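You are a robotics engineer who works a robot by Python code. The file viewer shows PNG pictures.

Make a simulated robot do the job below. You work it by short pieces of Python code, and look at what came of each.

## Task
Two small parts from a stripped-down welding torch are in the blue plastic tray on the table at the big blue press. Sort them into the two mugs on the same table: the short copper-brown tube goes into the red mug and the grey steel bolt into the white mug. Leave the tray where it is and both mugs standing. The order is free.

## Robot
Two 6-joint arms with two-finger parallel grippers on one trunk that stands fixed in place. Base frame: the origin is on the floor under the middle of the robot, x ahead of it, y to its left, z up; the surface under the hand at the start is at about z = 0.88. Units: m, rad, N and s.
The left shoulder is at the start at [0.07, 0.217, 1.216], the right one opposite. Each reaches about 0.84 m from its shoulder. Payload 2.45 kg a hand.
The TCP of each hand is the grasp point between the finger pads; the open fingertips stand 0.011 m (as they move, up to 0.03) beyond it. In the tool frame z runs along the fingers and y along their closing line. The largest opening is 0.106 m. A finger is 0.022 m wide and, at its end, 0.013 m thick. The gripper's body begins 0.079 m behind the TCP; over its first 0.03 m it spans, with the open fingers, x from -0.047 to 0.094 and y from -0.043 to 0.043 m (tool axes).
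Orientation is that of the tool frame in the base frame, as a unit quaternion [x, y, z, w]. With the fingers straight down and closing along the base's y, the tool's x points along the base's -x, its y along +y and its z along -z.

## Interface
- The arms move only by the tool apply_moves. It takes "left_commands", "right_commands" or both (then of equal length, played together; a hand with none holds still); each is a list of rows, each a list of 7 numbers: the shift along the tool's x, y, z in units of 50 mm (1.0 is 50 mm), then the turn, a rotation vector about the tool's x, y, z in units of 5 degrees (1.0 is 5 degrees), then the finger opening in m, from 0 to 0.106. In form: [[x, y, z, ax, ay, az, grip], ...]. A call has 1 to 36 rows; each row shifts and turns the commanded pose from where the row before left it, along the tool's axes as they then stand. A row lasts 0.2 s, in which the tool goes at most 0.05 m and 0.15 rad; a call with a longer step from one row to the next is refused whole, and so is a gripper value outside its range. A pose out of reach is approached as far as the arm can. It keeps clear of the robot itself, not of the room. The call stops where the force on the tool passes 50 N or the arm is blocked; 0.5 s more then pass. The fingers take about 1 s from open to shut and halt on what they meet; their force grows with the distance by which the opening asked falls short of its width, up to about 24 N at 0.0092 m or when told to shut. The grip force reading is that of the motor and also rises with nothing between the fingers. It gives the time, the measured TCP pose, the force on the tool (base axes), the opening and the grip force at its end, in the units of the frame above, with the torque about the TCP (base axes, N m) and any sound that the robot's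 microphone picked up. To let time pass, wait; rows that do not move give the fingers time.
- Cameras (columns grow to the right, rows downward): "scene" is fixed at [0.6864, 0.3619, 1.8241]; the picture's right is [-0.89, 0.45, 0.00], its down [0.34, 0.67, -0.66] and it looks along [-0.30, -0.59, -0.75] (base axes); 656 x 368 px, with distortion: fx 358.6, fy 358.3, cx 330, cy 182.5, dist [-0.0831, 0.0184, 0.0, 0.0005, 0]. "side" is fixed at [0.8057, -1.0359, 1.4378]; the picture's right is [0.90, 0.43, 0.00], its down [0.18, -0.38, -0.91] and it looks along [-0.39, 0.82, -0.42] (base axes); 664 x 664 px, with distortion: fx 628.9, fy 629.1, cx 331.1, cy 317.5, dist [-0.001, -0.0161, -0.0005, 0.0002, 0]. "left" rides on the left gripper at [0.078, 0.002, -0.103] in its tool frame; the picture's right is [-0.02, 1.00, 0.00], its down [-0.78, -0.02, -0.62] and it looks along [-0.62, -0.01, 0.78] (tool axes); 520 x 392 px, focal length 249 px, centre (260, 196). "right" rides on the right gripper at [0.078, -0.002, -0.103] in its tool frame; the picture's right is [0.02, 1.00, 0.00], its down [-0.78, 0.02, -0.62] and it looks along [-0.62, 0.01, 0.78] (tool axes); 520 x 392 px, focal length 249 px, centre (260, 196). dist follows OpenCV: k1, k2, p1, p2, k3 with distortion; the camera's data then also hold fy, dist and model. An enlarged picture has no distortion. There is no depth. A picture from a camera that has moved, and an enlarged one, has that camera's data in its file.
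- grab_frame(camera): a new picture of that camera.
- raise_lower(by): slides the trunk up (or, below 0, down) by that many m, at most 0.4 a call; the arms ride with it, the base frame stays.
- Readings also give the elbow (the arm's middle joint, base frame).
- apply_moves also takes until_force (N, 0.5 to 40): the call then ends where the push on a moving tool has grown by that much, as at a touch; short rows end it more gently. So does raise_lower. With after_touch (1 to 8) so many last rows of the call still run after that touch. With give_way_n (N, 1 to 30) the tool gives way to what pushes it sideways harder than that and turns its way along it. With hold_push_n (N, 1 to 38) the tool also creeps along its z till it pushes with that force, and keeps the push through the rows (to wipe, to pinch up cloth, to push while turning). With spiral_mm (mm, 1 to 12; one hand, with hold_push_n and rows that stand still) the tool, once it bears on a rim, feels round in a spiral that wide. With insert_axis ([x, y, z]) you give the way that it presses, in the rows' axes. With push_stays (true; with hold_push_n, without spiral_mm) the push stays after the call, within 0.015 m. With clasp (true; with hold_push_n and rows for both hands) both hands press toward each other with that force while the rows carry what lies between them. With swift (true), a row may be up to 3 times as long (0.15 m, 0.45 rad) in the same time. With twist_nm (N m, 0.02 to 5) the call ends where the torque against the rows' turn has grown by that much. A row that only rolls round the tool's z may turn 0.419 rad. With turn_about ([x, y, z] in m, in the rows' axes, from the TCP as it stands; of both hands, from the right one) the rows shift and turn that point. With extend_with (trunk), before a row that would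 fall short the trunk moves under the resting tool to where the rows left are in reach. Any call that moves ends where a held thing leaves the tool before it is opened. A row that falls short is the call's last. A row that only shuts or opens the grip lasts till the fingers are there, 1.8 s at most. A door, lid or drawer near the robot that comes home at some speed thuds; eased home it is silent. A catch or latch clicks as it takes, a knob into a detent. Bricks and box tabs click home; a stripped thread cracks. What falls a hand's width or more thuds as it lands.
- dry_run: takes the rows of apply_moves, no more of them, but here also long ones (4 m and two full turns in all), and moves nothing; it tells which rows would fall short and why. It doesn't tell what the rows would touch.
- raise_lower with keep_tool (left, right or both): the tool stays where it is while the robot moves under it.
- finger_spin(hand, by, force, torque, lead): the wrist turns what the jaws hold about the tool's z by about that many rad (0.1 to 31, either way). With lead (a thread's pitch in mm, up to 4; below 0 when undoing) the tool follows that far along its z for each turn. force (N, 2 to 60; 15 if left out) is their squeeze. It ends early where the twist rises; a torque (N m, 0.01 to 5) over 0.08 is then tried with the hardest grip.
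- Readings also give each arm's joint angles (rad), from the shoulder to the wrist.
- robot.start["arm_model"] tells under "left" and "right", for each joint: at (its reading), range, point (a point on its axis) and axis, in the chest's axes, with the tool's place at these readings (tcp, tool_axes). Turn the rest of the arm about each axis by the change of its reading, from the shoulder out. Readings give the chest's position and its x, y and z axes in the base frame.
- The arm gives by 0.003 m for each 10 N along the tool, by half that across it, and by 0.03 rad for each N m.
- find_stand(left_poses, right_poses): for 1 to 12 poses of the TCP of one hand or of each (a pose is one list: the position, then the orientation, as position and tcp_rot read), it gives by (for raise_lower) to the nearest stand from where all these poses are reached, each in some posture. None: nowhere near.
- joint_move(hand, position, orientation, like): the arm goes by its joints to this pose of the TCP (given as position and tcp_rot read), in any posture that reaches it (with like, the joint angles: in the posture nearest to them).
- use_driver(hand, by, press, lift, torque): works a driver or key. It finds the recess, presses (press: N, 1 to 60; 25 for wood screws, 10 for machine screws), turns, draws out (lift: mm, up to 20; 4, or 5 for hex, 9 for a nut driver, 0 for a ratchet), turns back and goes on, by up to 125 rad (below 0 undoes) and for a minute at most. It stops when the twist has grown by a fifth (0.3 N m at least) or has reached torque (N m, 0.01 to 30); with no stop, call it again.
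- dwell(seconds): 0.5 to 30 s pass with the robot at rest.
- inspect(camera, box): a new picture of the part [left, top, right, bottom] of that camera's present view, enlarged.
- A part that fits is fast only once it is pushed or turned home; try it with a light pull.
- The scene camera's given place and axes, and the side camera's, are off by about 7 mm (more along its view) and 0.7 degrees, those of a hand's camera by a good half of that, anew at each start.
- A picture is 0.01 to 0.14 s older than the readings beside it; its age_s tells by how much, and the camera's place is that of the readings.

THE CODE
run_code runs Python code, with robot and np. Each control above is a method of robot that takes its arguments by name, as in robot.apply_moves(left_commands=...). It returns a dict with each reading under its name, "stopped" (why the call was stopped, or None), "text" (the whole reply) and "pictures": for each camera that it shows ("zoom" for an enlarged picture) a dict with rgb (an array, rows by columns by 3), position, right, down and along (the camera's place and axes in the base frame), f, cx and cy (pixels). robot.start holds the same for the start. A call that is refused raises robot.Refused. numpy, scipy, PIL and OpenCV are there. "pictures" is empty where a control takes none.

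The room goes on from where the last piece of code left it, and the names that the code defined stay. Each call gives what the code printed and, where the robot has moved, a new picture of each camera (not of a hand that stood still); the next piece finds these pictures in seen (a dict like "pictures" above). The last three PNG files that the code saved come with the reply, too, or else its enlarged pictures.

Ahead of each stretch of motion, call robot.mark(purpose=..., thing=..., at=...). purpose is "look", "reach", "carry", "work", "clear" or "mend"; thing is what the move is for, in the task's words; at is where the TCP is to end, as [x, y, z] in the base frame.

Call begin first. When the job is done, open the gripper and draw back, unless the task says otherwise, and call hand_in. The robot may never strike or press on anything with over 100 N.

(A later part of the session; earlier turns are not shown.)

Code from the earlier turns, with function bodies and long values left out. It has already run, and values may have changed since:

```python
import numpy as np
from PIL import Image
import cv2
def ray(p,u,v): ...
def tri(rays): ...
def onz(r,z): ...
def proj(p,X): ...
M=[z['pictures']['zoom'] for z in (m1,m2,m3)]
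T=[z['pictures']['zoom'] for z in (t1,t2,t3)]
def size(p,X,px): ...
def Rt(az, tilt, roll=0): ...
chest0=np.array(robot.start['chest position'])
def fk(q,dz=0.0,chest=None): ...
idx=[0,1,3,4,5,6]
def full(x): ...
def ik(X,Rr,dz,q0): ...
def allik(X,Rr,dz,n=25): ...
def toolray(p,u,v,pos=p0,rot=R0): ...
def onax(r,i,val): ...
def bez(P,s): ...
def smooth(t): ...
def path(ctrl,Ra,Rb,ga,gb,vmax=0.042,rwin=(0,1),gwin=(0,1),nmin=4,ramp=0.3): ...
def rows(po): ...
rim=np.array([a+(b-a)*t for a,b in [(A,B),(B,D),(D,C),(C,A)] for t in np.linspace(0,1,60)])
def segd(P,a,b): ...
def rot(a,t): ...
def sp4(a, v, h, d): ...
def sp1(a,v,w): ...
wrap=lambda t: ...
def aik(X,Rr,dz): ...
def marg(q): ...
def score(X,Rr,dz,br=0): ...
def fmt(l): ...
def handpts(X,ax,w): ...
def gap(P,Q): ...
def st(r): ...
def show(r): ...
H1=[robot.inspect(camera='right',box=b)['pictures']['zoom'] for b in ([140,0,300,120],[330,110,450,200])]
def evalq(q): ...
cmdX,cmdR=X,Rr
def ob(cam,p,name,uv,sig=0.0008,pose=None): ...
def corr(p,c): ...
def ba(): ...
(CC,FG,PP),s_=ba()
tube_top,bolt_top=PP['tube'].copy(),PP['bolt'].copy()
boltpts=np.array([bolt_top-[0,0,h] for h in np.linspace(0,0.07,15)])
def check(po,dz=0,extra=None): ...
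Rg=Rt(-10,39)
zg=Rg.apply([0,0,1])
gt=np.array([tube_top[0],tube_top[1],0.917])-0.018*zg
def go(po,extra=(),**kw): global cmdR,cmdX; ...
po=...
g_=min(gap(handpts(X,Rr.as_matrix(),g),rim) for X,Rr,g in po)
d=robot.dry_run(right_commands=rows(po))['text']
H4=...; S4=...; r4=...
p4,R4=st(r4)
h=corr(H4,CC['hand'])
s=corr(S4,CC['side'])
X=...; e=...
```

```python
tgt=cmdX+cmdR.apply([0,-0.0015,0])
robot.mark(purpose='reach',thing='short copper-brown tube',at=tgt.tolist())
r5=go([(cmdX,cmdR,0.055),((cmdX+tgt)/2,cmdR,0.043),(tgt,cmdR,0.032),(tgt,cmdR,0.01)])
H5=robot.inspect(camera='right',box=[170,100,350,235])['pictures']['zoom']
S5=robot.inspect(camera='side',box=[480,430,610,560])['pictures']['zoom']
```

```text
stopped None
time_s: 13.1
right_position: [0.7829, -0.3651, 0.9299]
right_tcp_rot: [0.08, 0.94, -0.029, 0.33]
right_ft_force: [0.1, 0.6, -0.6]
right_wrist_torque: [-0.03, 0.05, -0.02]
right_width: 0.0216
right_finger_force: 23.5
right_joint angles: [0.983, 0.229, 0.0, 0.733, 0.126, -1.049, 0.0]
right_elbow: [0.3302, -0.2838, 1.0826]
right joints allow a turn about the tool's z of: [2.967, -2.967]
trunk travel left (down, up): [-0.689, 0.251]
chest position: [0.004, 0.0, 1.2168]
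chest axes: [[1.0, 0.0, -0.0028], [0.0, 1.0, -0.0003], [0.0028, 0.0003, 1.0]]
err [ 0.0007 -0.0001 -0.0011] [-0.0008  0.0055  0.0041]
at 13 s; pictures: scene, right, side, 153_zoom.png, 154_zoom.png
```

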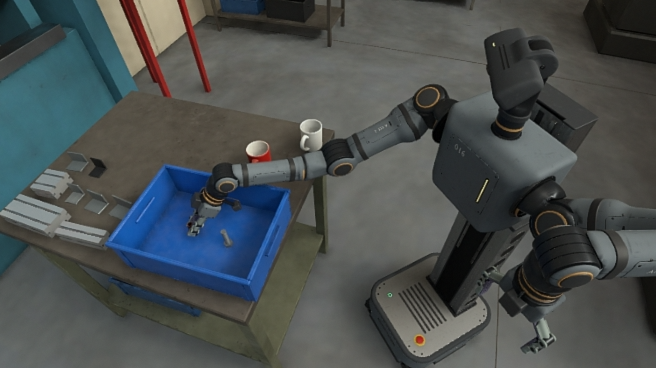

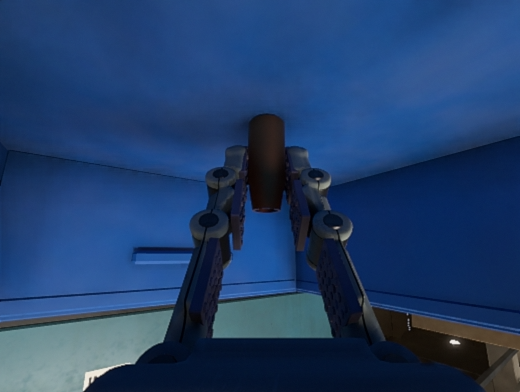

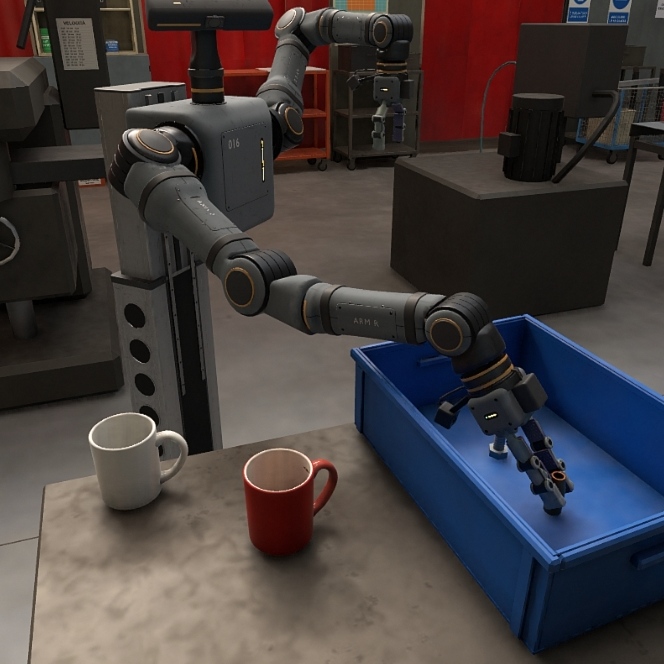

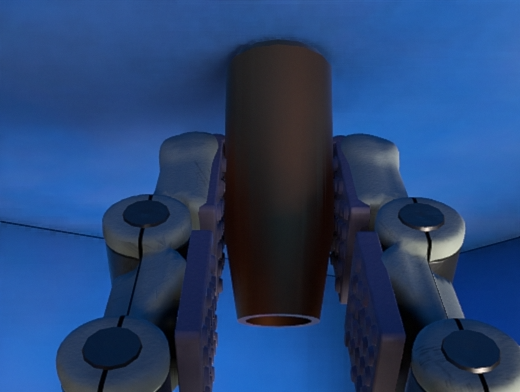

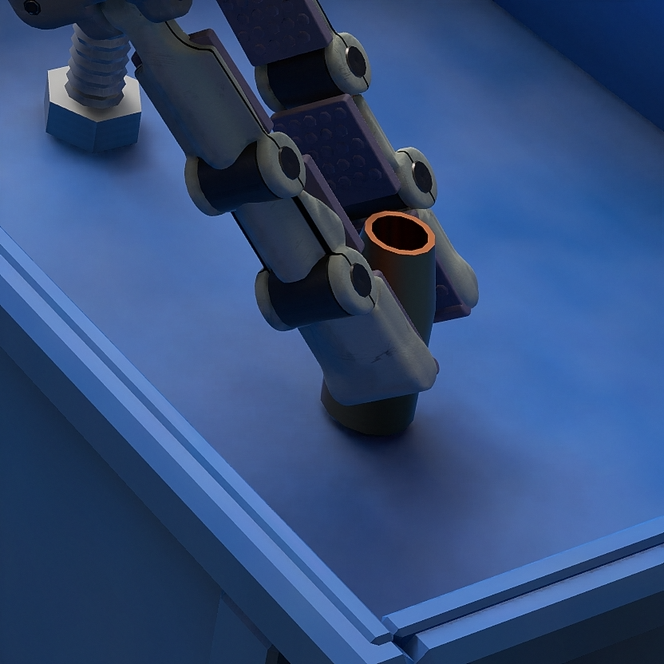

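```python
def overlay(p,cam,circles):
    im=np.ascontiguousarray(p['rgb']).copy();c=corr(p,CC[cam])
    for X,r,col in circles:
        for a in np.linspace(0,2*np.pi,60,endpoint=False):
            u=proj(c,np.array(X)+r*np.array([np.cos(a),np.sin(a),0]))
            if np.abs(u).max()<3000: cv2.circle(im,(int(round(u[0])),int(round(u[1]))),1,col,-1)
    return im
cs=[(PP['red'],0.0385,(0,255,0)),(PP['red'],0.0345,(0,0,255)),(PP['white'],0.040,(0,255,0)),(PP['white'],0.036,(0,0,255))]
Image.fromarray(overlay(M[0],'side',cs)).save('o1.png')
Image.fromarray(np.vstack([overlay(M[2],'hand',cs),overlay(H1[0],'hand',cs)])).save('o2.png')
Image.fromarray(overlay(M[1],'scene',cs)).save('o3.png')
Rm=Rt(-20,8);zm=Rm.apply([0,0,1])
rel=np.r_[PP['red'][:2]-0.018*zm[:2],PP['red'][2]+0.008]
a=cmdX+[0,0,0.125]
po=path([a,a+[-0.03,-0.01,0.045],rel+[0.03,0.01,0.15],rel+[-0.005,-0.005,0.125],rel+[0,0,0.07],rel],cmdR,Rm,0.01,0.01,rwin=(0.05,0.85),vmax=0.04,ramp=0.35)
check(po,0.125,lambda X,Rr,H:'tube low %s'%(X+Rr.apply([0.02,0,0.041])-PP['red']).round(3))
```

```text
[ 0.782 -0.365  1.056] g 0.010 [ 0.99  0.22  0.71  0.12 -1.03  0.  ] rim: arm 0.145 hand 0.087 | mug arm 0.235 | low 1.024 tube low [0.287 0.174 0.038]
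[ 0.779 -0.366  1.06 ] g 0.010 [ 0.98  0.23  0.75  0.12 -1.05  0.01] rim: arm 0.145 hand 0.088 | mug arm 0.235 | low 1.028 tube low [0.284 0.172 0.041]
[ 0.772 -0.37   1.066] g 0.010 [ 0.94  0.24  0.83  0.14 -1.1   0.01] rim: arm 0.144 hand 0.089 | mug arm 0.232 | low 1.034 tube low [0.276 0.169 0.048]
[ 0.758 -0.378  1.074] g 0.010 [ 0.88  0.27  0.95  0.17 -1.17  0.01] rim: arm 0.144 hand 0.090 | mug arm 0.227 | low 1.042 tube low [0.262 0.16  0.056]
[ 0.735 -0.392  1.083] g 0.010 [ 0.82  0.32  1.08  0.22 -1.26  0.02] rim: arm 0.150 hand 0.090 | mug arm 0.220 | low 1.051 tube low [0.239 0.147 0.065]
[ 0.706 -0.411  1.092] g 0.010 [ 0.77  0.39  1.2   0.29 -1.37  0.04] rim: arm 0.163 hand 0.068 | mug arm 0.205 | low 1.059 tube low [0.208 0.129 0.073]
[ 0.675 -0.431  1.098] g 0.010 [ 0.73  0.47  1.27  0.36 -1.49  0.07] rim: arm 0.183 hand 0.055 | mug arm 0.190 | low 1.065 tube low [0.173 0.109 0.079]
[ 0.642 -0.453  1.103] g 0.010 [ 0.71  0.55  1.32  0.44 -1.61  0.09] rim: arm 0.205 hand 0.059 | mug arm 0.179 | low 1.069 tube low [0.137 0.088 0.083]
[ 0.61  -0.474  1.105] g 0.010 [ 0.69  0.63  1.34  0.51 -1.71  0.11] rim: arm 0.229 hand 0.071 | mug arm 0.172 | low 1.071 tube low [0.1   0.068 0.085]
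[ 0.577 -0.495  1.103] g 0.010 [ 0.66  0.72  1.35  0.6  -1.78  0.13] rim: arm 0.252 hand 0.093 | mug arm 0.168 | low 1.070 tube low [0.064 0.048 0.084]
[ 0.545 -0.515  1.095] g 0.010 [ 0.6   0.81  1.36  0.69 -1.82  0.15] rim: arm 0.274 hand 0.117 | mug arm 0.166 | low 1.063 tube low [0.029 0.029 0.077]
[ 0.517 -0.532  1.075] g 0.010 [ 0.5   0.89  1.37  0.79 -1.79  0.17] rim: arm 0.283 hand 0.138 | mug arm 0.164 | low 1.043 tube low [-0.001  0.013  0.058]
[ 0.505 -0.539  1.043] g 0.010 [ 0.41  0.91  1.36  0.83 -1.71  0.17] rim: arm 0.265 hand 0.146 | mug arm 0.153 | low 1.011 tube low [-0.014  0.006  0.026]
[ 0.503 -0.54   1.015] g 0.010 [ 0.37  0.89  1.34  0.82 -1.65  0.16] rim: arm 0.245 hand 0.144 | mug arm 0.141 | low 0.984 tube low [-0.016  0.005 -0.002]
[ 0.503 -0.54   0.997] g 0.010 [ 0.36  0.87  1.31  0.8  -1.62  0.15] rim: arm 0.231 hand 0.140 | mug arm 0.131 | low 0.965 tube low [-0.016  0.006 -0.02 ]
[ 0.503 -0.54   0.987] g 0.010 [ 0.35  0.86  1.3   0.78 -1.6   0.14] rim: arm 0.223 hand 0.136 | mug arm 0.126 | low 0.955 tube low [-0.016  0.006 -0.03 ]
[ 0.503 -0.54   0.982] g 0.010 [ 0.35  0.85  1.29  0.78 -1.59  0.13] rim: arm 0.220 hand 0.133 | mug arm 0.123 | low 0.950 tube low [-0.016  0.006 -0.035]
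at 13 s; pictures: o1.png, o2.png, o3.png
```

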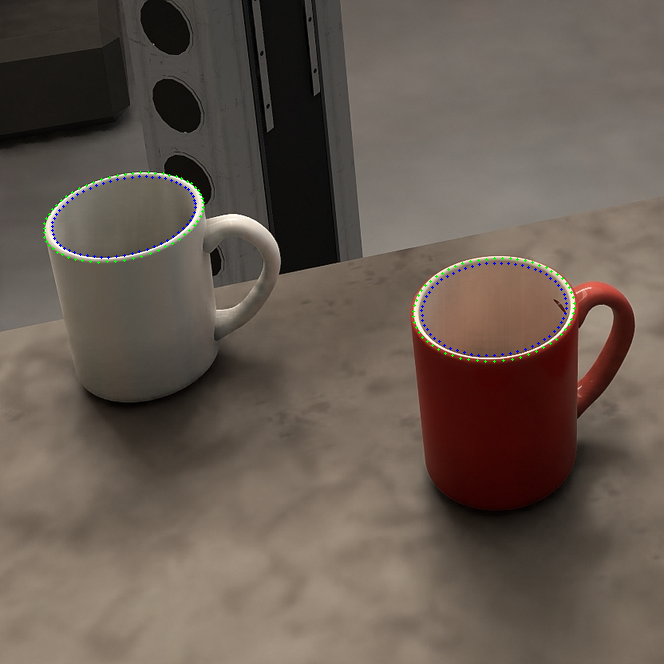

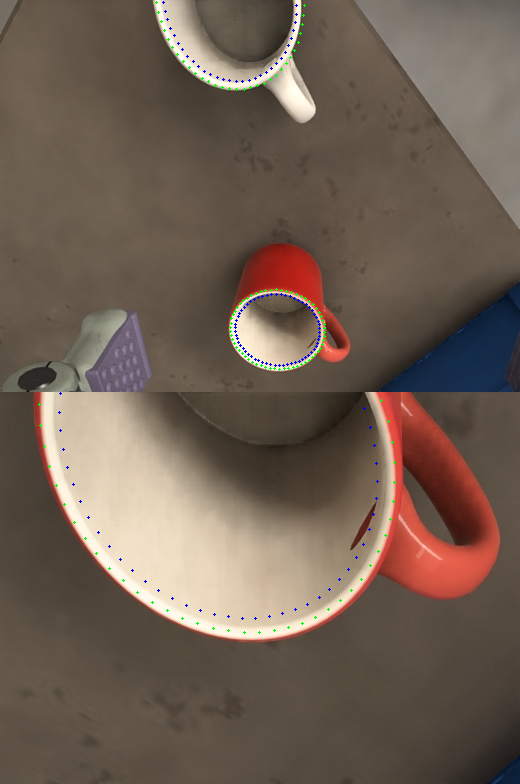

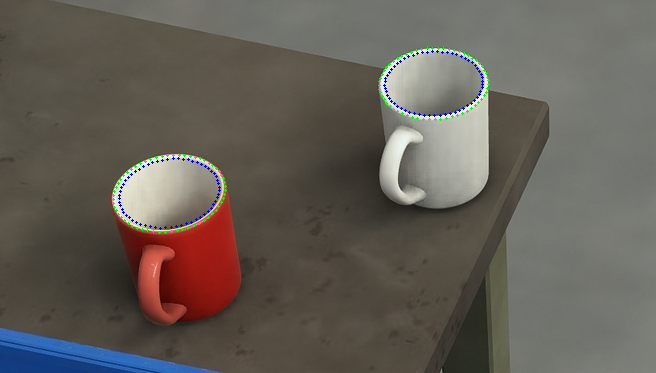

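```python
robot.mark(purpose='carry',thing='short copper-brown tube',at=rel.tolist())
r6=robot.raise_lower(by=0.125);show(r6)
dz=r6['chest position'][2]-chest0[2]
if r6['stopped'] is None and r6['right_width']>0.019:
    a=cmdX+[0,0,dz];print('offset',st(r6)[0]-a)
    po=path([a,a+[-0.03,-0.01,0.045],rel+[0.03,0.01,0.15],rel+[-0.005,-0.005,0.125],rel+[0,0,0.07],rel],cmdR,Rm,0.01,0.01,rwin=(0.05,0.85),vmax=0.036,ramp=0.45)
    d=robot.dry_run(right_commands=rows(po))['text'];print(d)
    if d.startswith('every') and np.linalg.norm(st(r6)[0]-a)<0.004:
        r7=go(po)
        H7=robot.inspect(camera='right',box=[140,70,400,265])['pictures']['zoom']
        S7=robot.inspect(camera='side',box=[200,390,370,560])['pictures']['zoom']
```

```text
stopped None
time_s: 15.4
right_position: [0.781, -0.366, 1.0556]
right_tcp_rot: [0.08, 0.94, -0.029, 0.33]
right_ft_force: [0.2, 0.5, -0.6]
right_wrist_torque: [0.03, 0.01, 0.02]
right_width: 0.0216
right_finger_force: 23.8
right_joint angles: [0.979, 0.229, 0.0, 0.744, 0.127, -1.054, 0.0]
right_elbow: [0.3273, -0.2837, 1.202]
trunk travel left (down, up): [-0.814, 0.126]
chest position: [0.0042, 0.0007, 1.3394]
chest axes: [[1.0, 0.0, -0.0031], [0.0, 1.0, -0.0001], [0.0031, 0.0001, 1.0]]
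offset [-0.0012 -0.001   0.0021]
every row is in reach
stopped stopped in row 6 (right hand): the held thing left the tool; the commanded pose is now the measured one
time_s: 17.3
right_position: [0.7236, -0.3977, 1.0874]
right_tcp_rot: [0.087, 0.944, -0.025, 0.316]
right_ft_force: [-0.2, 0.0, -0.5]
right_wrist_torque: [0.0, 0.0, 0.0]
right_width: 0.0089
right_finger_force: 0.0
right_joint angles: [0.787, 0.356, 0.0, 1.159, 0.258, -1.319, 0.031]
right_elbow: [0.2886, -0.3208, 1.1643]
right joints allow a turn about the tool's z of: [2.967, -2.967]
trunk travel left (down, up): [-0.813, 0.127]
chest position: [0.0039, 0.0008, 1.3395]
chest axes: [[1.0, 0.0, -0.0029], [0.0, 1.0, -0.0002], [0.0029, 0.0002, 1.0]]
heard: thud
stopped in row 6 (right hand): the held thing left the tool; the commanded pose is now the measured one
err [0.2202 0.1418 0.1057] [-0.1253 -0.4906  0.1623]
at 17 s; pictures: scene, right, left, side, 159_zoom.png, 160_zoom.png
```

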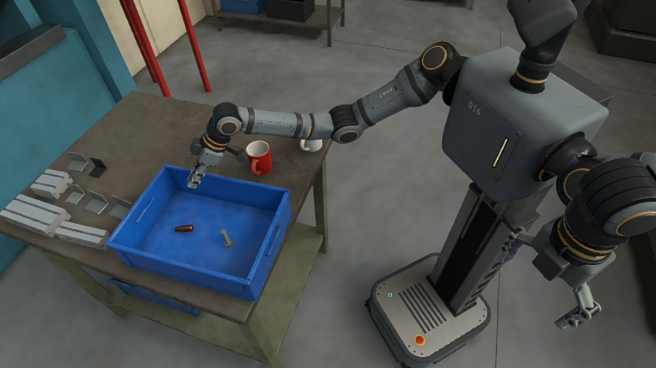

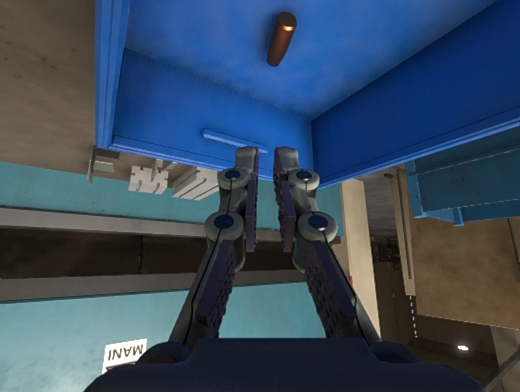

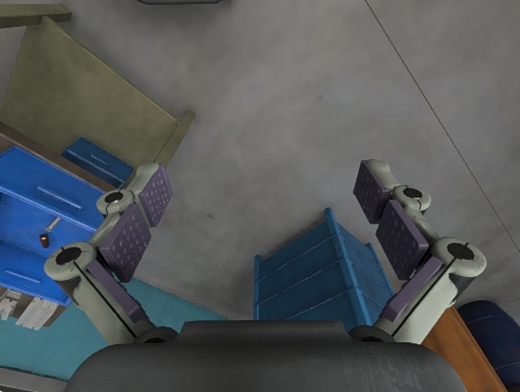

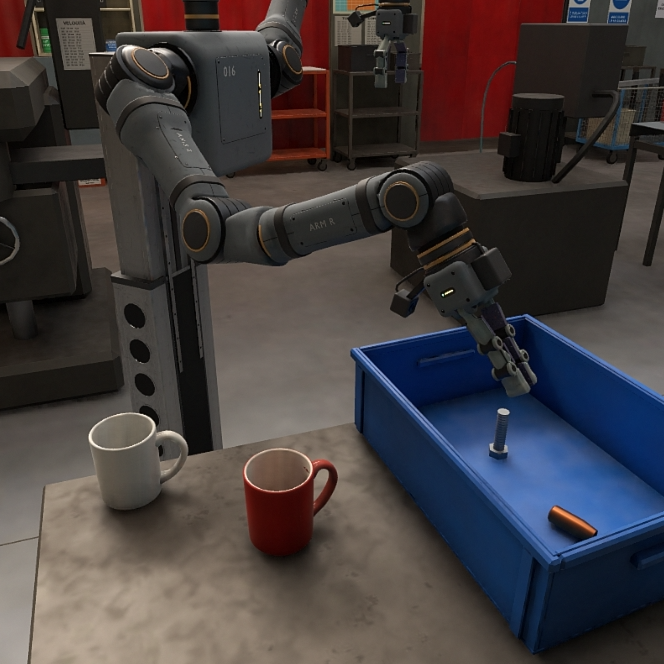

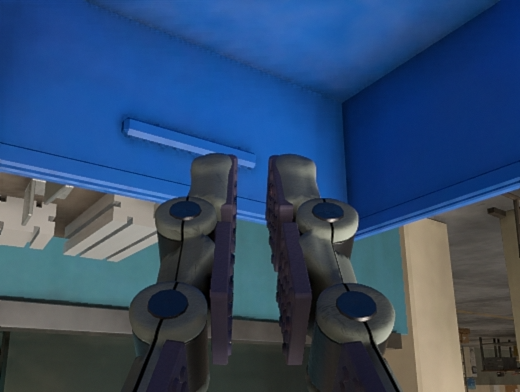

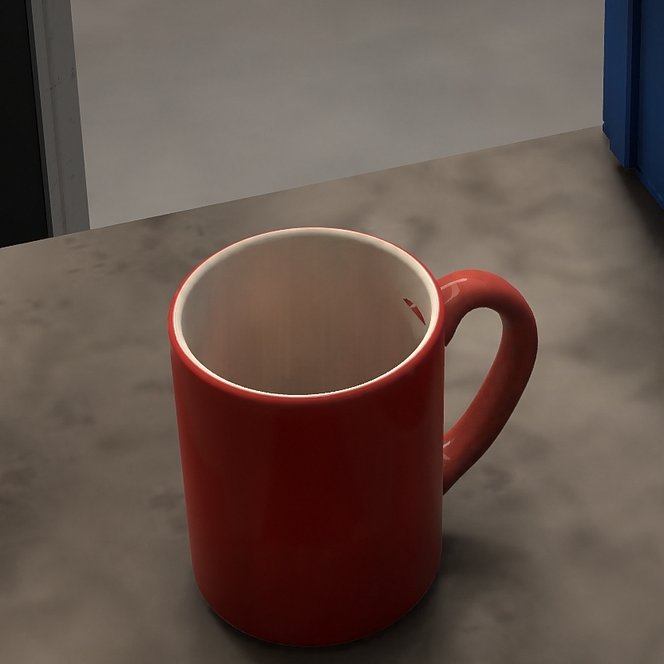

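```python
cmdX,cmdR=st(r7);dz=r7['chest position'][2]-chest0[2]
S8=robot.inspect(camera='side',box=[530,480,615,565])['pictures']['zoom']
C8=robot.inspect(camera='scene',box=[150,205,250,261])['pictures']['zoom']
H8=robot.inspect(camera='right',box=[230,0,336,80])['pictures']['zoom']
```

```text
at 17 s; pictures: 162_zoom.png, 163_zoom.png, 164_zoom.png
```

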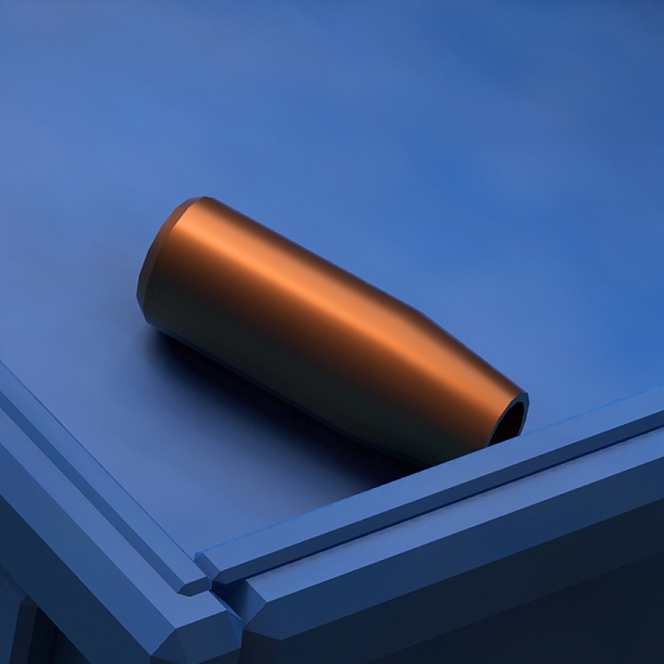

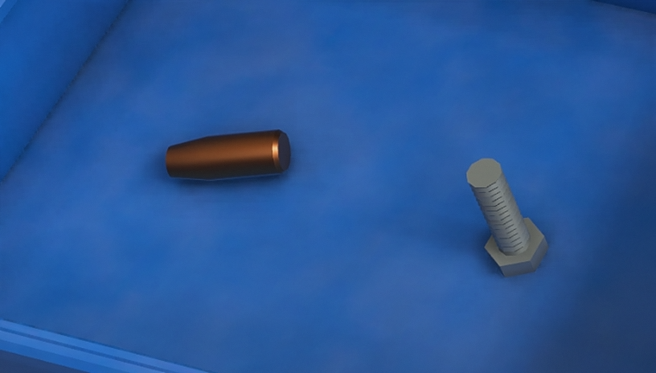

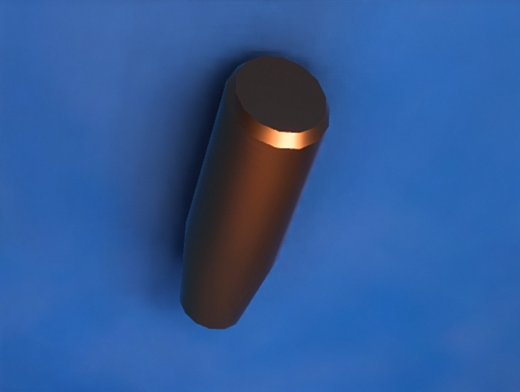

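```python
s=corr(S8,CC['side']);c=corr(C8,CC['scene']);h=corr(H8,CC['hand'])
eb,e=tri([ray(s,170,257),ray(c,284,151),ray(h,280,94)]);print('base',eb,e)
et,e=tri([ray(s,507,430),ray(c,170,161),ray(h,213,299)]);print('tip',et,e)
ax_=(et-eb);print('len',np.linalg.norm(ax_),'az',np.degrees(np.arctan2(ax_[1],ax_[0])));ax_/=np.linalg.norm(ax_)
print('bolt px now (484,173) predicted',proj(c,bolt_top))
# refined tray corners
sT,cT,hT=corr(T[0],CC['side']),corr(T[1],CC['scene']),corr(T[2],CC['hand'])
A=tri([ray(sT,70,90),ray(cT,534,89)])[0];B=tri([ray(sT,437,475),ray(cT,258,35),ray(hT,58,295)])[0];C=tri([ray(sT,385,27),ray(cT,446,292)])[0];D=tri([ray(cT,121,210),ray(hT,214,367)])[0]
print(A,B,C,D)
for P_ in (A,B,C,D): P_[2]=1.008
rim=np.array([a+(b-a)*t for a,b in [(A,B),(B,D),(D,C),(C,A)] for t in np.linspace(0,1,80)])
uu=(B-A)/np.linalg.norm(B-A);vv=np.cross([0,0,1],uu)
gp=eb+0.021*ax_;print('grasp point',gp,'tray uv',(gp-A)@uu,(gp-A)@vv)
azt=np.degrees(np.arctan2(ax_[1],ax_[0]))
for dzz in (0.05,0.0,-0.03,-0.06):
  for tilt in (38,41,44,47,50):
    Rr=Rt(azt,tilt);X=gp+[0,0,0.004]-0.018*Rr.apply([0,0,1]);s_=aik(X,Rr,dzz)
    if not s_: continue
    q=s_[0];P=fk(q,dzz)[2];H=handpts(X,Rr.as_matrix(),0.05)
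    print(dzz,tilt,q[idx].round(2),'r %.3f arm-rim %.3f hand-rim %.3f tip low %.3f cam low %.3f bolt %.3f'%(np.linalg.norm(P[5]-P[1]),segd(rim,P[4],P[5])-0.04,gap(H,rim),(X+Rr.apply([0.011,0,0.028]))[2],H[-6:,2].min(),gap(H,boltpts)-0.009))
```

```text
base [ 0.7945 -0.3839  0.8942] [0.0003, 0.0013, 0.0013]
tip [ 0.8449 -0.4027  0.8954] [0.0008, 0.0009, 0.0011]
len 0.053785851229926435 az -20.447554252213074
bolt px now (484,173) predicted [483.7536 173.4044]
[ 0.4889 -0.2927  1.0058] [ 0.8078 -0.5801  1.0033] [ 0.6942 -0.0647  1.0071] [ 1.0109 -0.3509  1.0057]
grasp point [ 0.8142 -0.3912  0.8947] tray uv 0.3076161885675286 0.14459207713478614
0.0 44 [ 1.13  0.19  0.36 -0.1  -0.75  0.26] r 0.621 arm-rim 0.031 hand-rim 0.046 tip low 0.884 cam low 0.922 bolt 0.026
0.0 47 [ 1.03  0.19  0.52 -0.1  -0.76  0.28] r 0.615 arm-rim 0.013 hand-rim 0.040 tip low 0.884 cam low 0.914 bolt 0.023
0.0 50 [ 0.97  0.19  0.61 -0.12 -0.73  0.3 ] r 0.609 arm-rim 0.000 hand-rim 0.037 tip low 0.884 cam low 0.906 bolt 0.022
-0.03 41 [ 1.21  0.2   0.33 -0.08 -0.85  0.23] r 0.621 arm-rim 0.032 hand-rim 0.052 tip low 0.884 cam low 0.930 bolt 0.030
-0.03 44 [ 1.09  0.2   0.53 -0.08 -0.87  0.24] r 0.614 arm-rim 0.011 hand-rim 0.046 tip low 0.884 cam low 0.922 bolt 0.026
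-0.03 47 [ 1.02  0.2   0.64 -0.08 -0.86  0.26] r 0.607 arm-rim -0.003 hand-rim 0.040 tip low 0.884 cam low 0.914 bolt 0.023
-0.03 50 [ 0.96  0.2   0.71 -0.1  -0.83  0.28] r 0.602 arm-rim -0.014 hand-rim 0.037 tip low 0.884 cam low 0.906 bolt 0.022
-0.06 41 [ 1.19  0.2   0.47 -0.06 -0.96  0.21] r 0.617 arm-rim 0.011 hand-rim 0.052 tip low 0.884 cam low 0.930 bolt 0.030
-0.06 44 [ 1.09  0.2   0.61 -0.07 -0.96  0.23] r 0.609 arm-rim -0.005 hand-rim 0.046 tip low 0.884 cam low 0.922 bolt 0.026
-0.06 47 [ 1.03  0.2   0.71 -0.07 -0.94  0.24] r 0.602 arm-rim -0.017 hand-rim 0.040 tip low 0.884 cam low 0.914 bolt 0.023
-0.06 50 [ 0.97  0.2   0.78 -0.09 -0.91  0.26] r 0.596 arm-rim -0.027 hand-rim 0.037 tip low 0.884 cam low 0.906 bolt 0.022
at 17 s; pictures: none, as the robot has not moved
```

```python
p5,R5=st(r5);p7,R7=st(r7)
h5=corr(H5,CC['hand']);h7=corr(H7,CC['hand'])
for nm,hh,pp,RR,L in [('loaded',h5,p5,R5,[('tip',(223,136),(336,137),0.0108),('padbase',(214,207),(352,209),0.0108),('j1',(146,213),(421,216),0.0123),('j2',(111,347),(470,351),0.0123)]),('free',h7,p7,R7,[('tip',(236,157),(269,157),0.0108),('padbase',(235,206),(275,207),0.0108),('j1',(185,210),(327,211),0.0123),('j2',(167,303),(356,305),0.0123)])]:
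    for n,a_,b_,x in L:
        a_,b_=onax(toolray(hh,*a_,pp,RR),0,x),onax(toolray(hh,*b_,pp,RR),0,x);print(nm,n,'gap %.4f mid %.4f z %.4f'%(b_[1]-a_[1],(a_[1]+b_[1])/2,(a_[2]+b_[2])/2))
for r in (r4,r5,r6,r7):
    CAr=np.array(r['chest axes']).T;X,ax,P=fk(r['right_joint angles'],r['chest position'][2]-chest0[2]);p,Rr=st(r);print(X-p,P[3]-r['right_elbow'],aik(p,Rr,r['chest position'][2]-chest0[2])[0].round(3),r['right_joint angles'])
ah=np.r_[ax_[:2],0];ah/=np.linalg.norm(ah)
def gpose(sx,tilt,az=azt,zc=0.8852):
    Rr=Rt(az,tilt);cn=np.r_[(eb+sx*ah)[:2],zc];return cn-Rr.apply([0.0108,0,0.0265]),Rr
for sx in (0.012,0.016,0.02):
 for dzz in (0.02,0.0,-0.02):
  for tilt in (38,40,42,44,46):
    X,Rr=gpose(sx,tilt,-19);s_=aik(X,Rr,dzz)
    if not s_: continue
    q=s_[0];P=fk(q,dzz)[2];H=handpts(X,Rr.as_matrix(),0.05)
    print(sx,dzz,tilt,q[idx].round(2),'r %.3f arm-rim %.3f hand-rim %.3f'%(np.linalg.norm(P[5]-P[1]),segd(rim,P[4],P[5])-0.04,gap(H,rim)))
```

```text
loaded tip gap 0.0226 mid -0.0008 z 0.0259
loaded padbase gap 0.0236 mid -0.0010 z -0.0002
loaded j1 gap 0.0455 mid -0.0010 z -0.0045
loaded j2 gap 0.0470 mid -0.0012 z -0.0363
free tip gap 0.0094 mid 0.0010 z 0.0246
free padbase gap 0.0097 mid 0.0010 z -0.0009
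free j1 gap 0.0335 mid 0.0011 z -0.0049
free j2 gap 0.0353 mid 0.0011 z -0.0363
[-0.0029 -0.0006  0.0021] [ 0.0014 -0.0012 -0.0024] [ 1.004  0.221  0.     0.69   0.12  -1.027  0.   ] [0.981, 0.225, 0.0, 0.735, 0.124, -1.045, 0.003]
[-0.0033 -0.0021  0.0033] [-0.0023 -0.0009 -0.0015] [ 1.004  0.222  0.     0.687  0.12  -1.026 -0.003] [0.983, 0.229, 0.0, 0.733, 0.126, -1.049, 0.0]
[-0.0016 -0.0006  0.0017] [ 0.0001 -0.001   0.0007] [ 0.993  0.226  0.     0.716  0.123 -1.044 -0.002] [0.979, 0.229, 0.0, 0.744, 0.127, -1.054, 0.0]
[-0.0022  0.0002  0.0008] [ 0.0002 -0.0001 -0.0003] [ 0.795  0.353  0.     1.143  0.255 -1.312  0.028] [0.787, 0.356, 0.0, 1.159, 0.258, -1.319, 0.031]
0.012 0.02 44 [ 1.06  0.2   0.43 -0.06 -0.74  0.22] r 0.618 arm-rim 0.030 hand-rim 0.040
0.012 0.02 46 [ 1.    0.2   0.53 -0.06 -0.74  0.24] r 0.614 arm-rim 0.019 hand-rim 0.035
0.012 0.0 42 [ 1.1   0.2   0.44 -0.05 -0.82  0.2 ] r 0.618 arm-rim 0.029 hand-rim 0.045
0.012 0.0 44 [ 1.03  0.2   0.54 -0.05 -0.83  0.22] r 0.613 arm-rim 0.018 hand-rim 0.040
0.012 0.0 46 [ 0.98  0.2   0.62 -0.05 -0.82  0.23] r 0.609 arm-rim 0.009 hand-rim 0.035
0.012 -0.02 40 [ 1.16  0.2   0.41 -0.04 -0.88  0.19] r 0.619 arm-rim 0.030 hand-rim 0.050
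0.012 -0.02 42 [ 1.08  0.21  0.53 -0.04 -0.9   0.2 ] r 0.614 arm-rim 0.017 hand-rim 0.045
0.012 -0.02 44 [ 1.02  0.21  0.62 -0.04 -0.9   0.21] r 0.609 arm-rim 0.007 hand-rim 0.040
0.012 -0.02 46 [ 0.98  0.21  0.69 -0.04 -0.88  0.22] r 0.604 arm-rim -0.001 hand-rim 0.035
0.016 0.02 46 [ 1.04  0.2   0.45 -0.07 -0.71  0.24] r 0.618 arm-rim 0.024 hand-rim 0.037
0.016 0.0 44 [ 1.08  0.2   0.46 -0.05 -0.79  0.21] r 0.617 arm-rim 0.023 hand-rim 0.041
0.016 0.0 46 [ 1.01  0.2   0.56 -0.06 -0.79  0.23] r 0.612 arm-rim 0.013 hand-rim 0.037
0.016 -0.02 42 [ 1.13  0.2   0.45 -0.04 -0.86  0.2 ] r 0.618 arm-rim 0.023 hand-rim 0.046
0.016 -0.02 44 [ 1.06  0.21  0.56 -0.04 -0.87  0.21] r 0.612 arm-rim 0.012 hand-rim 0.041
0.016 -0.02 46 [ 1.01  0.21  0.63 -0.05 -0.86  0.22] r 0.608 arm-rim 0.002 hand-rim 0.037
0.02 0.02 46 [ 1.11  0.2   0.32 -0.09 -0.65  0.24] r 0.622 arm-rim 0.032 hand-rim 0.038
0.02 0.0 44 [ 1.14  0.2   0.35 -0.06 -0.74  0.21] r 0.621 arm-rim 0.031 hand-rim 0.043
0.02 0.0 46 [ 1.06  0.2   0.48 -0.06 -0.76  0.23] r 0.616 arm-rim 0.018 hand-rim 0.038
0.02 -0.02 42 [ 1.2   0.2   0.32 -0.06 -0.8   0.19] r 0.621 arm-rim 0.033 hand-rim 0.047
0.02 -0.02 44 [ 1.1   0.2   0.48 -0.05 -0.83  0.2 ] r 0.616 arm-rim 0.017 hand-rim 0.043
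0.02 -0.02 46 [ 1.04  0.21  0.57 -0.05 -0.83  0.22] r 0.611 arm-rim 0.006 hand-rim 0.038
at 17 s; pictures: none, as the robot has not moved
```

```python
S9=robot.inspect(camera='side',box=[170,90,470,390])['pictures']['zoom']
s=corr(S9,CC['side']);X,axm,P=fk(r7['right_joint angles'],dz)
im=np.ascontiguousarray(S9['rgb']).copy();im=np.clip(im.astype(float)*1.8,0,255).astype(np.uint8)
a=(P[4]-P[5]);a/=np.linalg.norm(a)
for d_ in np.arange(0,0.31,0.03):
    c_=P[5]+a*d_+[0.002,0,-0.001];v=c_-s['position'];n=np.cross(a,v);n/=np.linalg.norm(n)
    for k,col in [(0,(255,255,0)),(0.03,(0,255,0)),(-0.03,(0,255,0)),(0.04,(255,0,0)),(-0.04,(255,0,0))]:
        u=proj(s,c_+k*n);cv2.circle(im,(int(round(u[0])),int(round(u[1]))),2,col,-1)
Image.fromarray(im).save('fore.png')
off=np.array([0.003,0.001,-0.0025])
def armgap(X,Rr,dzz):
    s_=aik(X-off,Rr,dzz)
    if not s_: return None
    P=fk(s_[0],dzz)[2]+off*0.6;a=P[4]-P[5];a/=np.linalg.norm(a);t=np.clip((rim-P[5])@a,0,0.3);d=np.linalg.norm(rim-(P[5]+t[:,None]*a),axis=1);i=d.argmin()
    return s_[0],d[i],t[i]
for sx in (0.014,0.017):
 for dzz in (0.03,0.015,0.0):
  for tilt in (41,42,43,44,45,46):
    g=armgap(*gpose(sx,tilt,-19.5),dzz)
    if g: print(sx,dzz,tilt,g[0][idx].round(2),'axis-rim %.3f at %.2f from wrist'%g[1:])
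```

```text
0.014 0.03 44 [ 1.07  0.2   0.38 -0.07 -0.71  0.24] axis-rim 0.075 at 0.12 from wrist
0.014 0.03 45 [ 1.03  0.2   0.45 -0.07 -0.72  0.25] axis-rim 0.069 at 0.13 from wrist
0.014 0.03 46 [ 1.    0.2   0.49 -0.08 -0.72  0.25] axis-rim 0.064 at 0.13 from wrist
0.014 0.015 42 [ 1.12  0.2   0.36 -0.06 -0.77  0.22] axis-rim 0.078 at 0.13 from wrist
0.014 0.015 43 [ 1.07  0.2   0.44 -0.06 -0.78  0.23] axis-rim 0.071 at 0.14 from wrist
0.014 0.015 44 [ 1.04  0.2   0.49 -0.06 -0.78  0.23] axis-rim 0.065 at 0.14 from wrist
0.014 0.015 45 [ 1.01  0.2   0.54 -0.06 -0.78  0.24] axis-rim 0.060 at 0.14 from wrist
0.014 0.015 46 [ 0.98  0.2   0.58 -0.06 -0.78  0.25] axis-rim 0.056 at 0.14 from wrist
0.014 0.0 41 [ 1.13  0.2   0.4  -0.05 -0.83  0.21] axis-rim 0.075 at 0.15 from wrist
0.014 0.0 42 [ 1.09  0.2   0.47 -0.05 -0.84  0.21] axis-rim 0.068 at 0.15 from wrist
0.014 0.0 43 [ 1.05  0.2   0.52 -0.05 -0.84  0.22] axis-rim 0.062 at 0.16 from wrist
0.014 0.0 44 [ 1.02  0.2   0.56 -0.05 -0.84  0.23] axis-rim 0.057 at 0.15 from wrist
0.014 0.0 45 [ 1.    0.2   0.6  -0.05 -0.84  0.23] axis-rim 0.052 at 0.15 from wrist
0.014 0.0 46 [ 0.97  0.2   0.64 -0.06 -0.83  0.24] axis-rim 0.048 at 0.15 from wrist
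0.017 0.03 45 [ 1.08  0.2   0.36 -0.08 -0.68  0.25] axis-rim 0.074 at 0.12 from wrist
0.017 0.03 46 [ 1.04  0.2   0.43 -0.08 -0.69  0.25] axis-rim 0.068 at 0.12 from wrist
0.017 0.015 43 [ 1.12  0.2   0.34 -0.07 -0.74  0.23] axis-rim 0.077 at 0.13 from wrist
0.017 0.015 44 [ 1.08  0.2   0.42 -0.07 -0.75  0.23] axis-rim 0.070 at 0.14 from wrist
0.017 0.015 45 [ 1.04  0.2   0.48 -0.07 -0.76  0.24] axis-rim 0.064 at 0.14 from wrist
0.017 0.015 46 [ 1.01  0.2   0.52 -0.07 -0.76  0.24] axis-rim 0.059 at 0.14 from wrist
0.017 0.0 42 [ 1.13  0.2   0.39 -0.06 -0.8   0.21] axis-rim 0.073 at 0.15 from wrist
0.017 0.0 43 [ 1.09  0.2   0.46 -0.05 -0.81  0.22] axis-rim 0.066 at 0.15 from wrist
0.017 0.0 44 [ 1.05  0.2   0.51 -0.06 -0.82  0.22] axis-rim 0.060 at 0.15 from wrist
0.017 0.0 45 [ 1.02  0.2   0.55 -0.06 -0.82  0.23] axis-rim 0.055 at 0.15 from wrist
0.017 0.0 46 [ 1.    0.2   0.59 -0.06 -0.81  0.24] axis-rim 0.051 at 0.15 from wrist
at 17 s; pictures: fore.png
```

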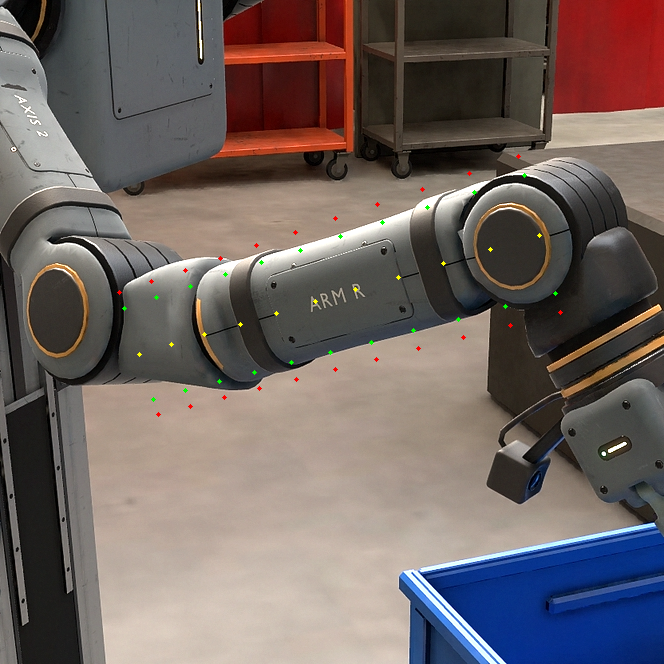

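```python
g2,Rg2=gpose(0.017,44.5,-20)
up=g2+[-0.004,0.0015,dz+0.022]
po=path([cmdX,up],cmdR,Rg2,0.025,0.05,gwin=(0,0.5),vmax=0.025,ramp=0.45)
check(po,dz)
check([(up-[0,0,h_],Rg2,0.05) for h_ in [dz]],0,lambda X,Rr,H:'bolt %.3f'%(gap(H,boltpts)-0.009))
g_=min(gap(handpts(up-[0,0,h_],Rg2.as_matrix(),0.05),rim) for h_ in np.linspace(0,dz+0.02,20))
d=robot.dry_run(right_commands=rows(po))['text'];print(d,g_)
if d.startswith('every') and g_>0.028:
    robot.mark(purpose='mend',thing='short copper-brown tube',at=g2.tolist())
    r8=go(po)
    if r8['stopped'] is None and np.linalg.norm(st(r8)[0]-up)<0.004:
        dz=r8['chest position'][2]-chest0[2]
        r9=robot.raise_lower(by=-min(dz,0.123));show(r9)
        H9=robot.inspect(camera='right',box=[180,70,360,205])['pictures']['zoom']
        S9=robot.inspect(camera='side',box=[500,440,630,570])['pictures']['zoom']
```

```text
[ 0.724 -0.398  1.087] g 0.025 [ 0.8   0.35  1.14  0.25 -1.31  0.03] rim: arm 0.161 hand 0.077 | mug arm 0.214 | low 1.055 
[ 0.728 -0.397  1.086] g 0.028 [ 0.8   0.34  1.12  0.24 -1.29  0.04] rim: arm 0.159 hand 0.078 | mug arm 0.217 | low 1.053 
[ 0.74  -0.395  1.08 ] g 0.037 [ 0.83  0.31  1.06  0.19 -1.23  0.06] rim: arm 0.153 hand 0.080 | mug arm 0.219 | low 1.048 
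[ 0.76  -0.391  1.072] g 0.050 [ 0.88  0.27  0.95  0.11 -1.13  0.11] rim: arm 0.147 hand 0.085 | mug arm 0.223 | low 1.040 
[ 0.78  -0.388  1.063] g 0.050 [ 0.94  0.23  0.8   0.02 -1.01  0.17] rim: arm 0.145 hand 0.085 | mug arm 0.229 | low 1.032 
[ 0.792 -0.385  1.058] g 0.050 [ 1.    0.21  0.68 -0.04 -0.93  0.22] rim: arm 0.147 hand 0.087 | mug arm 0.234 | low 1.027 
[ 0.796 -0.385  1.056] g 0.050 [ 1.02  0.2   0.63 -0.06 -0.9   0.24] rim: arm 0.148 hand 0.088 | mug arm 0.236 | low 1.025 
[ 0.796 -0.385  0.934] g 0.050 [ 1.02  0.2   0.63 -0.06 -0.9   0.24] rim: arm 0.027 hand 0.051 | mug arm 0.166 | low 0.902 bolt 0.034
every row is in reach 0.04234216500416788
stopped None
time_s: 18.9
right_position: [0.7962, -0.3815, 1.0556]
right_tcp_rot: [0.158, 0.913, -0.065, 0.371]
right_ft_force: [-0.4, 0.2, -0.9]
right_wrist_torque: [-0.01, -0.02, 0.05]
right_width: 0.0499
right_finger_force: 0.1
right_joint angles: [0.998, 0.202, 0.0, 0.674, -0.054, -0.922, 0.234]
right_elbow: [0.3321, -0.2771, 1.2103]
right joints allow a turn about the tool's z of: [2.618, -3.142]
trunk travel left (down, up): [-0.813, 0.127]
chest position: [0.0039, 0.0009, 1.3395]
chest axes: [[1.0, 0.0, -0.0028], [0.0, 1.0, -0.0003], [0.0028, 0.0003, 1.0]]
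err [-0.      0.0031 -0.0007] [0.0002 0.0047 0.0058]
stopped None
time_s: 21.1
right_position: [0.7967, -0.3814, 0.9332]
right_tcp_rot: [0.158, 0.913, -0.065, 0.371]
right_ft_force: [0.0, 0.1, -0.1]
right_wrist_torque: [0.02, 0.02, -0.01]
right_width: 0.0499
right_finger_force: 0.1
right_joint angles: [1.005, 0.202, 0.0, 0.663, -0.056, -0.916, 0.234]
right_elbow: [0.3319, -0.2745, 1.0866]
trunk travel left (down, up): [-0.691, 0.249]
chest position: [0.0041, 0.0003, 1.2174]
chest axes: [[1.0, 0.0, -0.0028], [0.0, 1.0, -0.0004], [0.0028, 0.0004, 1.0]]
at 21 s; pictures: scene, right, left, side, 169_zoom.png, 170_zoom.png
```

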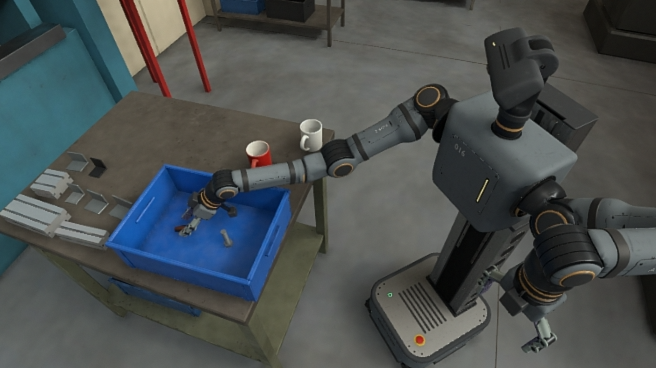

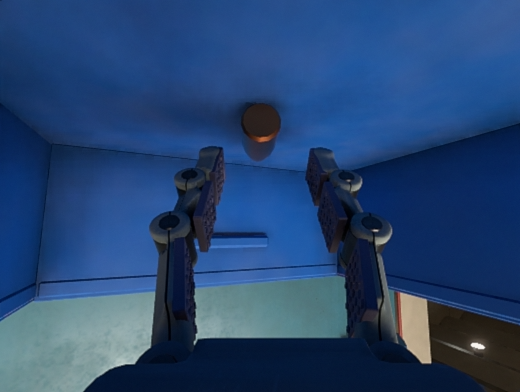

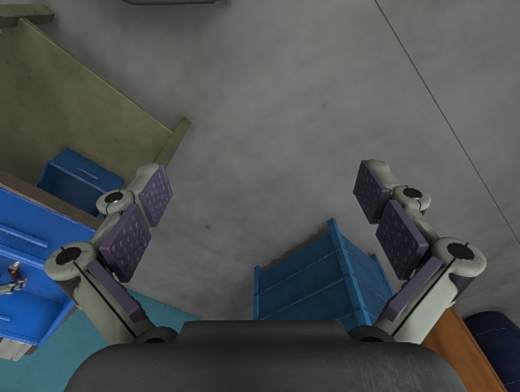

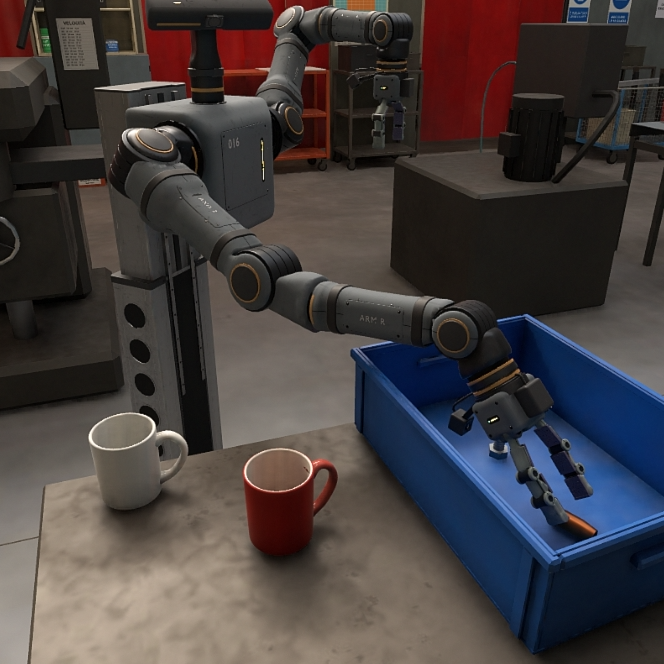

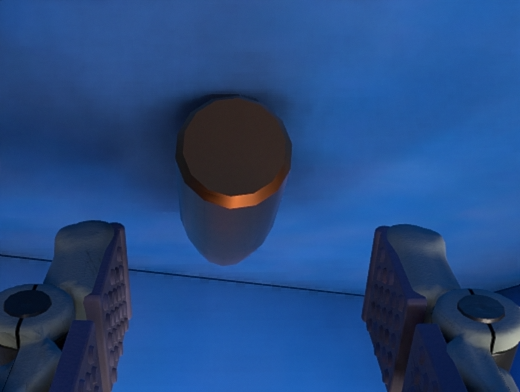

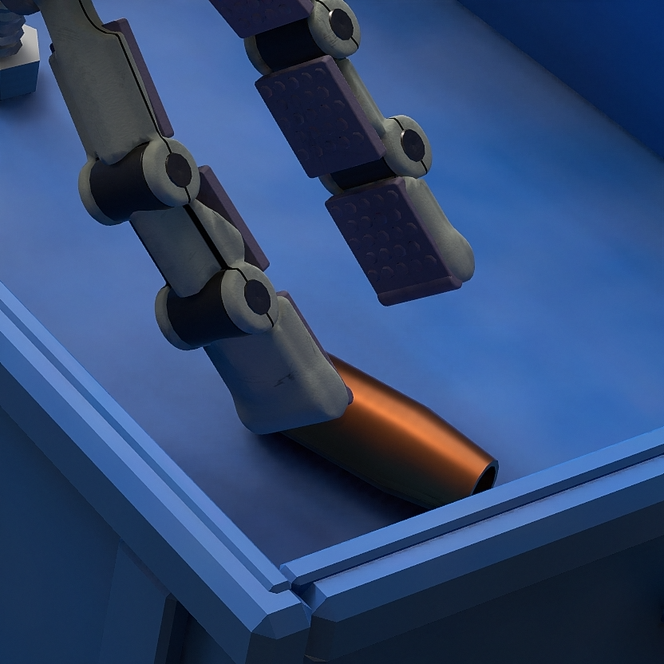

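```python
p9,R9=st(r9);dz=r9['chest position'][2]-chest0[2]
h=corr(H9,CC['hand']);s=corr(S9,CC['side'])
eb2,e=tri([ray(corr(S8,CC['side']),170,257),ray(h,233.5,147)]);print('base',eb2,e)
et2,e=tri([ray(s,485,484),ray(h,226,234)]);print('tip',et2,e)
cR,e=tri([ray(s,382,305),ray(h,377,228)]);print('corner R',cR,R9.inv().apply(cR-p9),e)
cL=onax(toolray(h,124,225,p9,R9),0,0.0108);cR2=onax(toolray(h,377,228,p9,R9),0,0.0108);print(cL,cR2)
mid=p9+R9.apply((cL+cR2)/2);print('low corner mid',mid)
b_=onz(ray(h,233.5,147),eb2[2]);t_=onz(ray(h,226,234),eb2[2]);print(b_,t_,np.degrees(np.arctan2(*(t_-b_)[[1,0]])))
want=np.r_[(b_+0.018*ah)[:2],eb2[2]-0.0113+0.002];print('step',want-mid,R9.inv().apply(want-mid),'by model',g2-p9)
step=want-mid
print(armgap(p9+step,R9,dz))
print(robot.dry_run(right_commands=rows(path([p9,p9+step],R9,R9,0.05,0.05,nmin=5)))['text'])
```

```text
base [ 0.795  -0.3837  0.895 ] [0.0006, 0.0006]
tip [ 0.8452 -0.4019  0.8956] [0.0004, 0.0004]
corner R [ 0.8175 -0.3604  0.9056] [0.0102 0.0268 0.0285] [0.0007, 0.0007]
[ 0.0108 -0.0237  0.0258] [0.0108 0.0268 0.0262]
low corner mid [ 0.807  -0.3835  0.907 ]
[ 0.7961 -0.3836  0.895 ] [ 0.8459 -0.4024  0.895 ] -20.67058297668187
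step [ 0.006  -0.0064 -0.0213] [ 0.0093 -0.004   0.0207] by model [ 0.0035 -0.0047 -0.0215]
(array([ 1.0783,  0.2025,  0.    ,  0.4629, -0.0655, -0.7906,  0.2294]), np.float64(0.06348496049105047), np.float64(0.15079268253686784))
every row is in reach
at 21 s; pictures: scene, side
```

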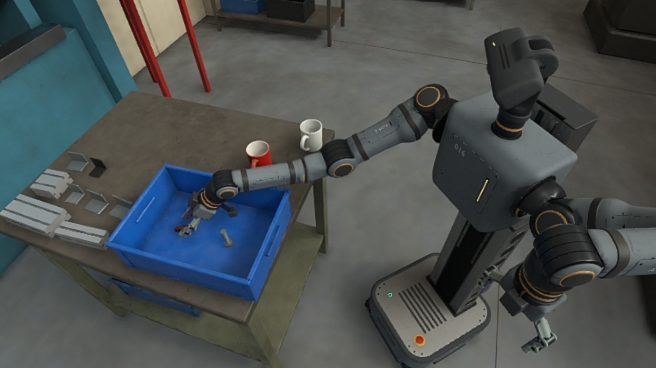

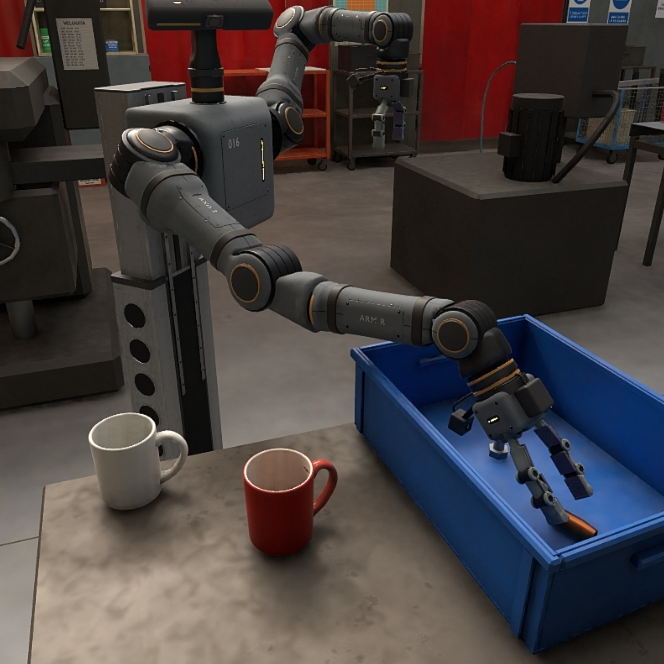

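```python
step[2]=-0.0208
robot.mark(purpose='mend',thing='short copper-brown tube',at=(p9+step).tolist())
r10=go(path([p9,p9+step*[0.7,0.8,0.4],p9+step],R9,R9,0.05,0.05,nmin=6),until_force=5)
H10=robot.inspect(camera='right',box=[195,105,335,210])['pictures']['zoom']
S10=robot.inspect(camera='side',box=[520,470,620,570])['pictures']['zoom']
```

```text
stopped None
time_s: 22.8
right_position: [0.8019, -0.3896, 0.9131]
right_tcp_rot: [0.159, 0.912, -0.065, 0.372]
right_ft_force: [0.9, 0.6, 1.5]
right_wrist_torque: [0.03, -0.02, 0.01]
right_width: 0.0499
right_finger_force: 0.0
right_joint angles: [1.075, 0.204, 0.0, 0.469, -0.065, -0.791, 0.23]
right_elbow: [0.3419, -0.2753, 1.1009]
right joints allow a turn about the tool's z of: [2.793, -3.142]
trunk travel left (down, up): [-0.691, 0.249]
chest position: [0.0039, 0.0002, 1.2174]
chest axes: [[1.0, 0.0, -0.0026], [0.0, 1.0, -0.0003], [0.0026, 0.0003, 1.0]]
err [-0.0008 -0.0018  0.0007] [ 0.0003 -0.0027 -0.002 ]
at 23 s; pictures: scene, right, side, 175_zoom.png, 176_zoom.png
```

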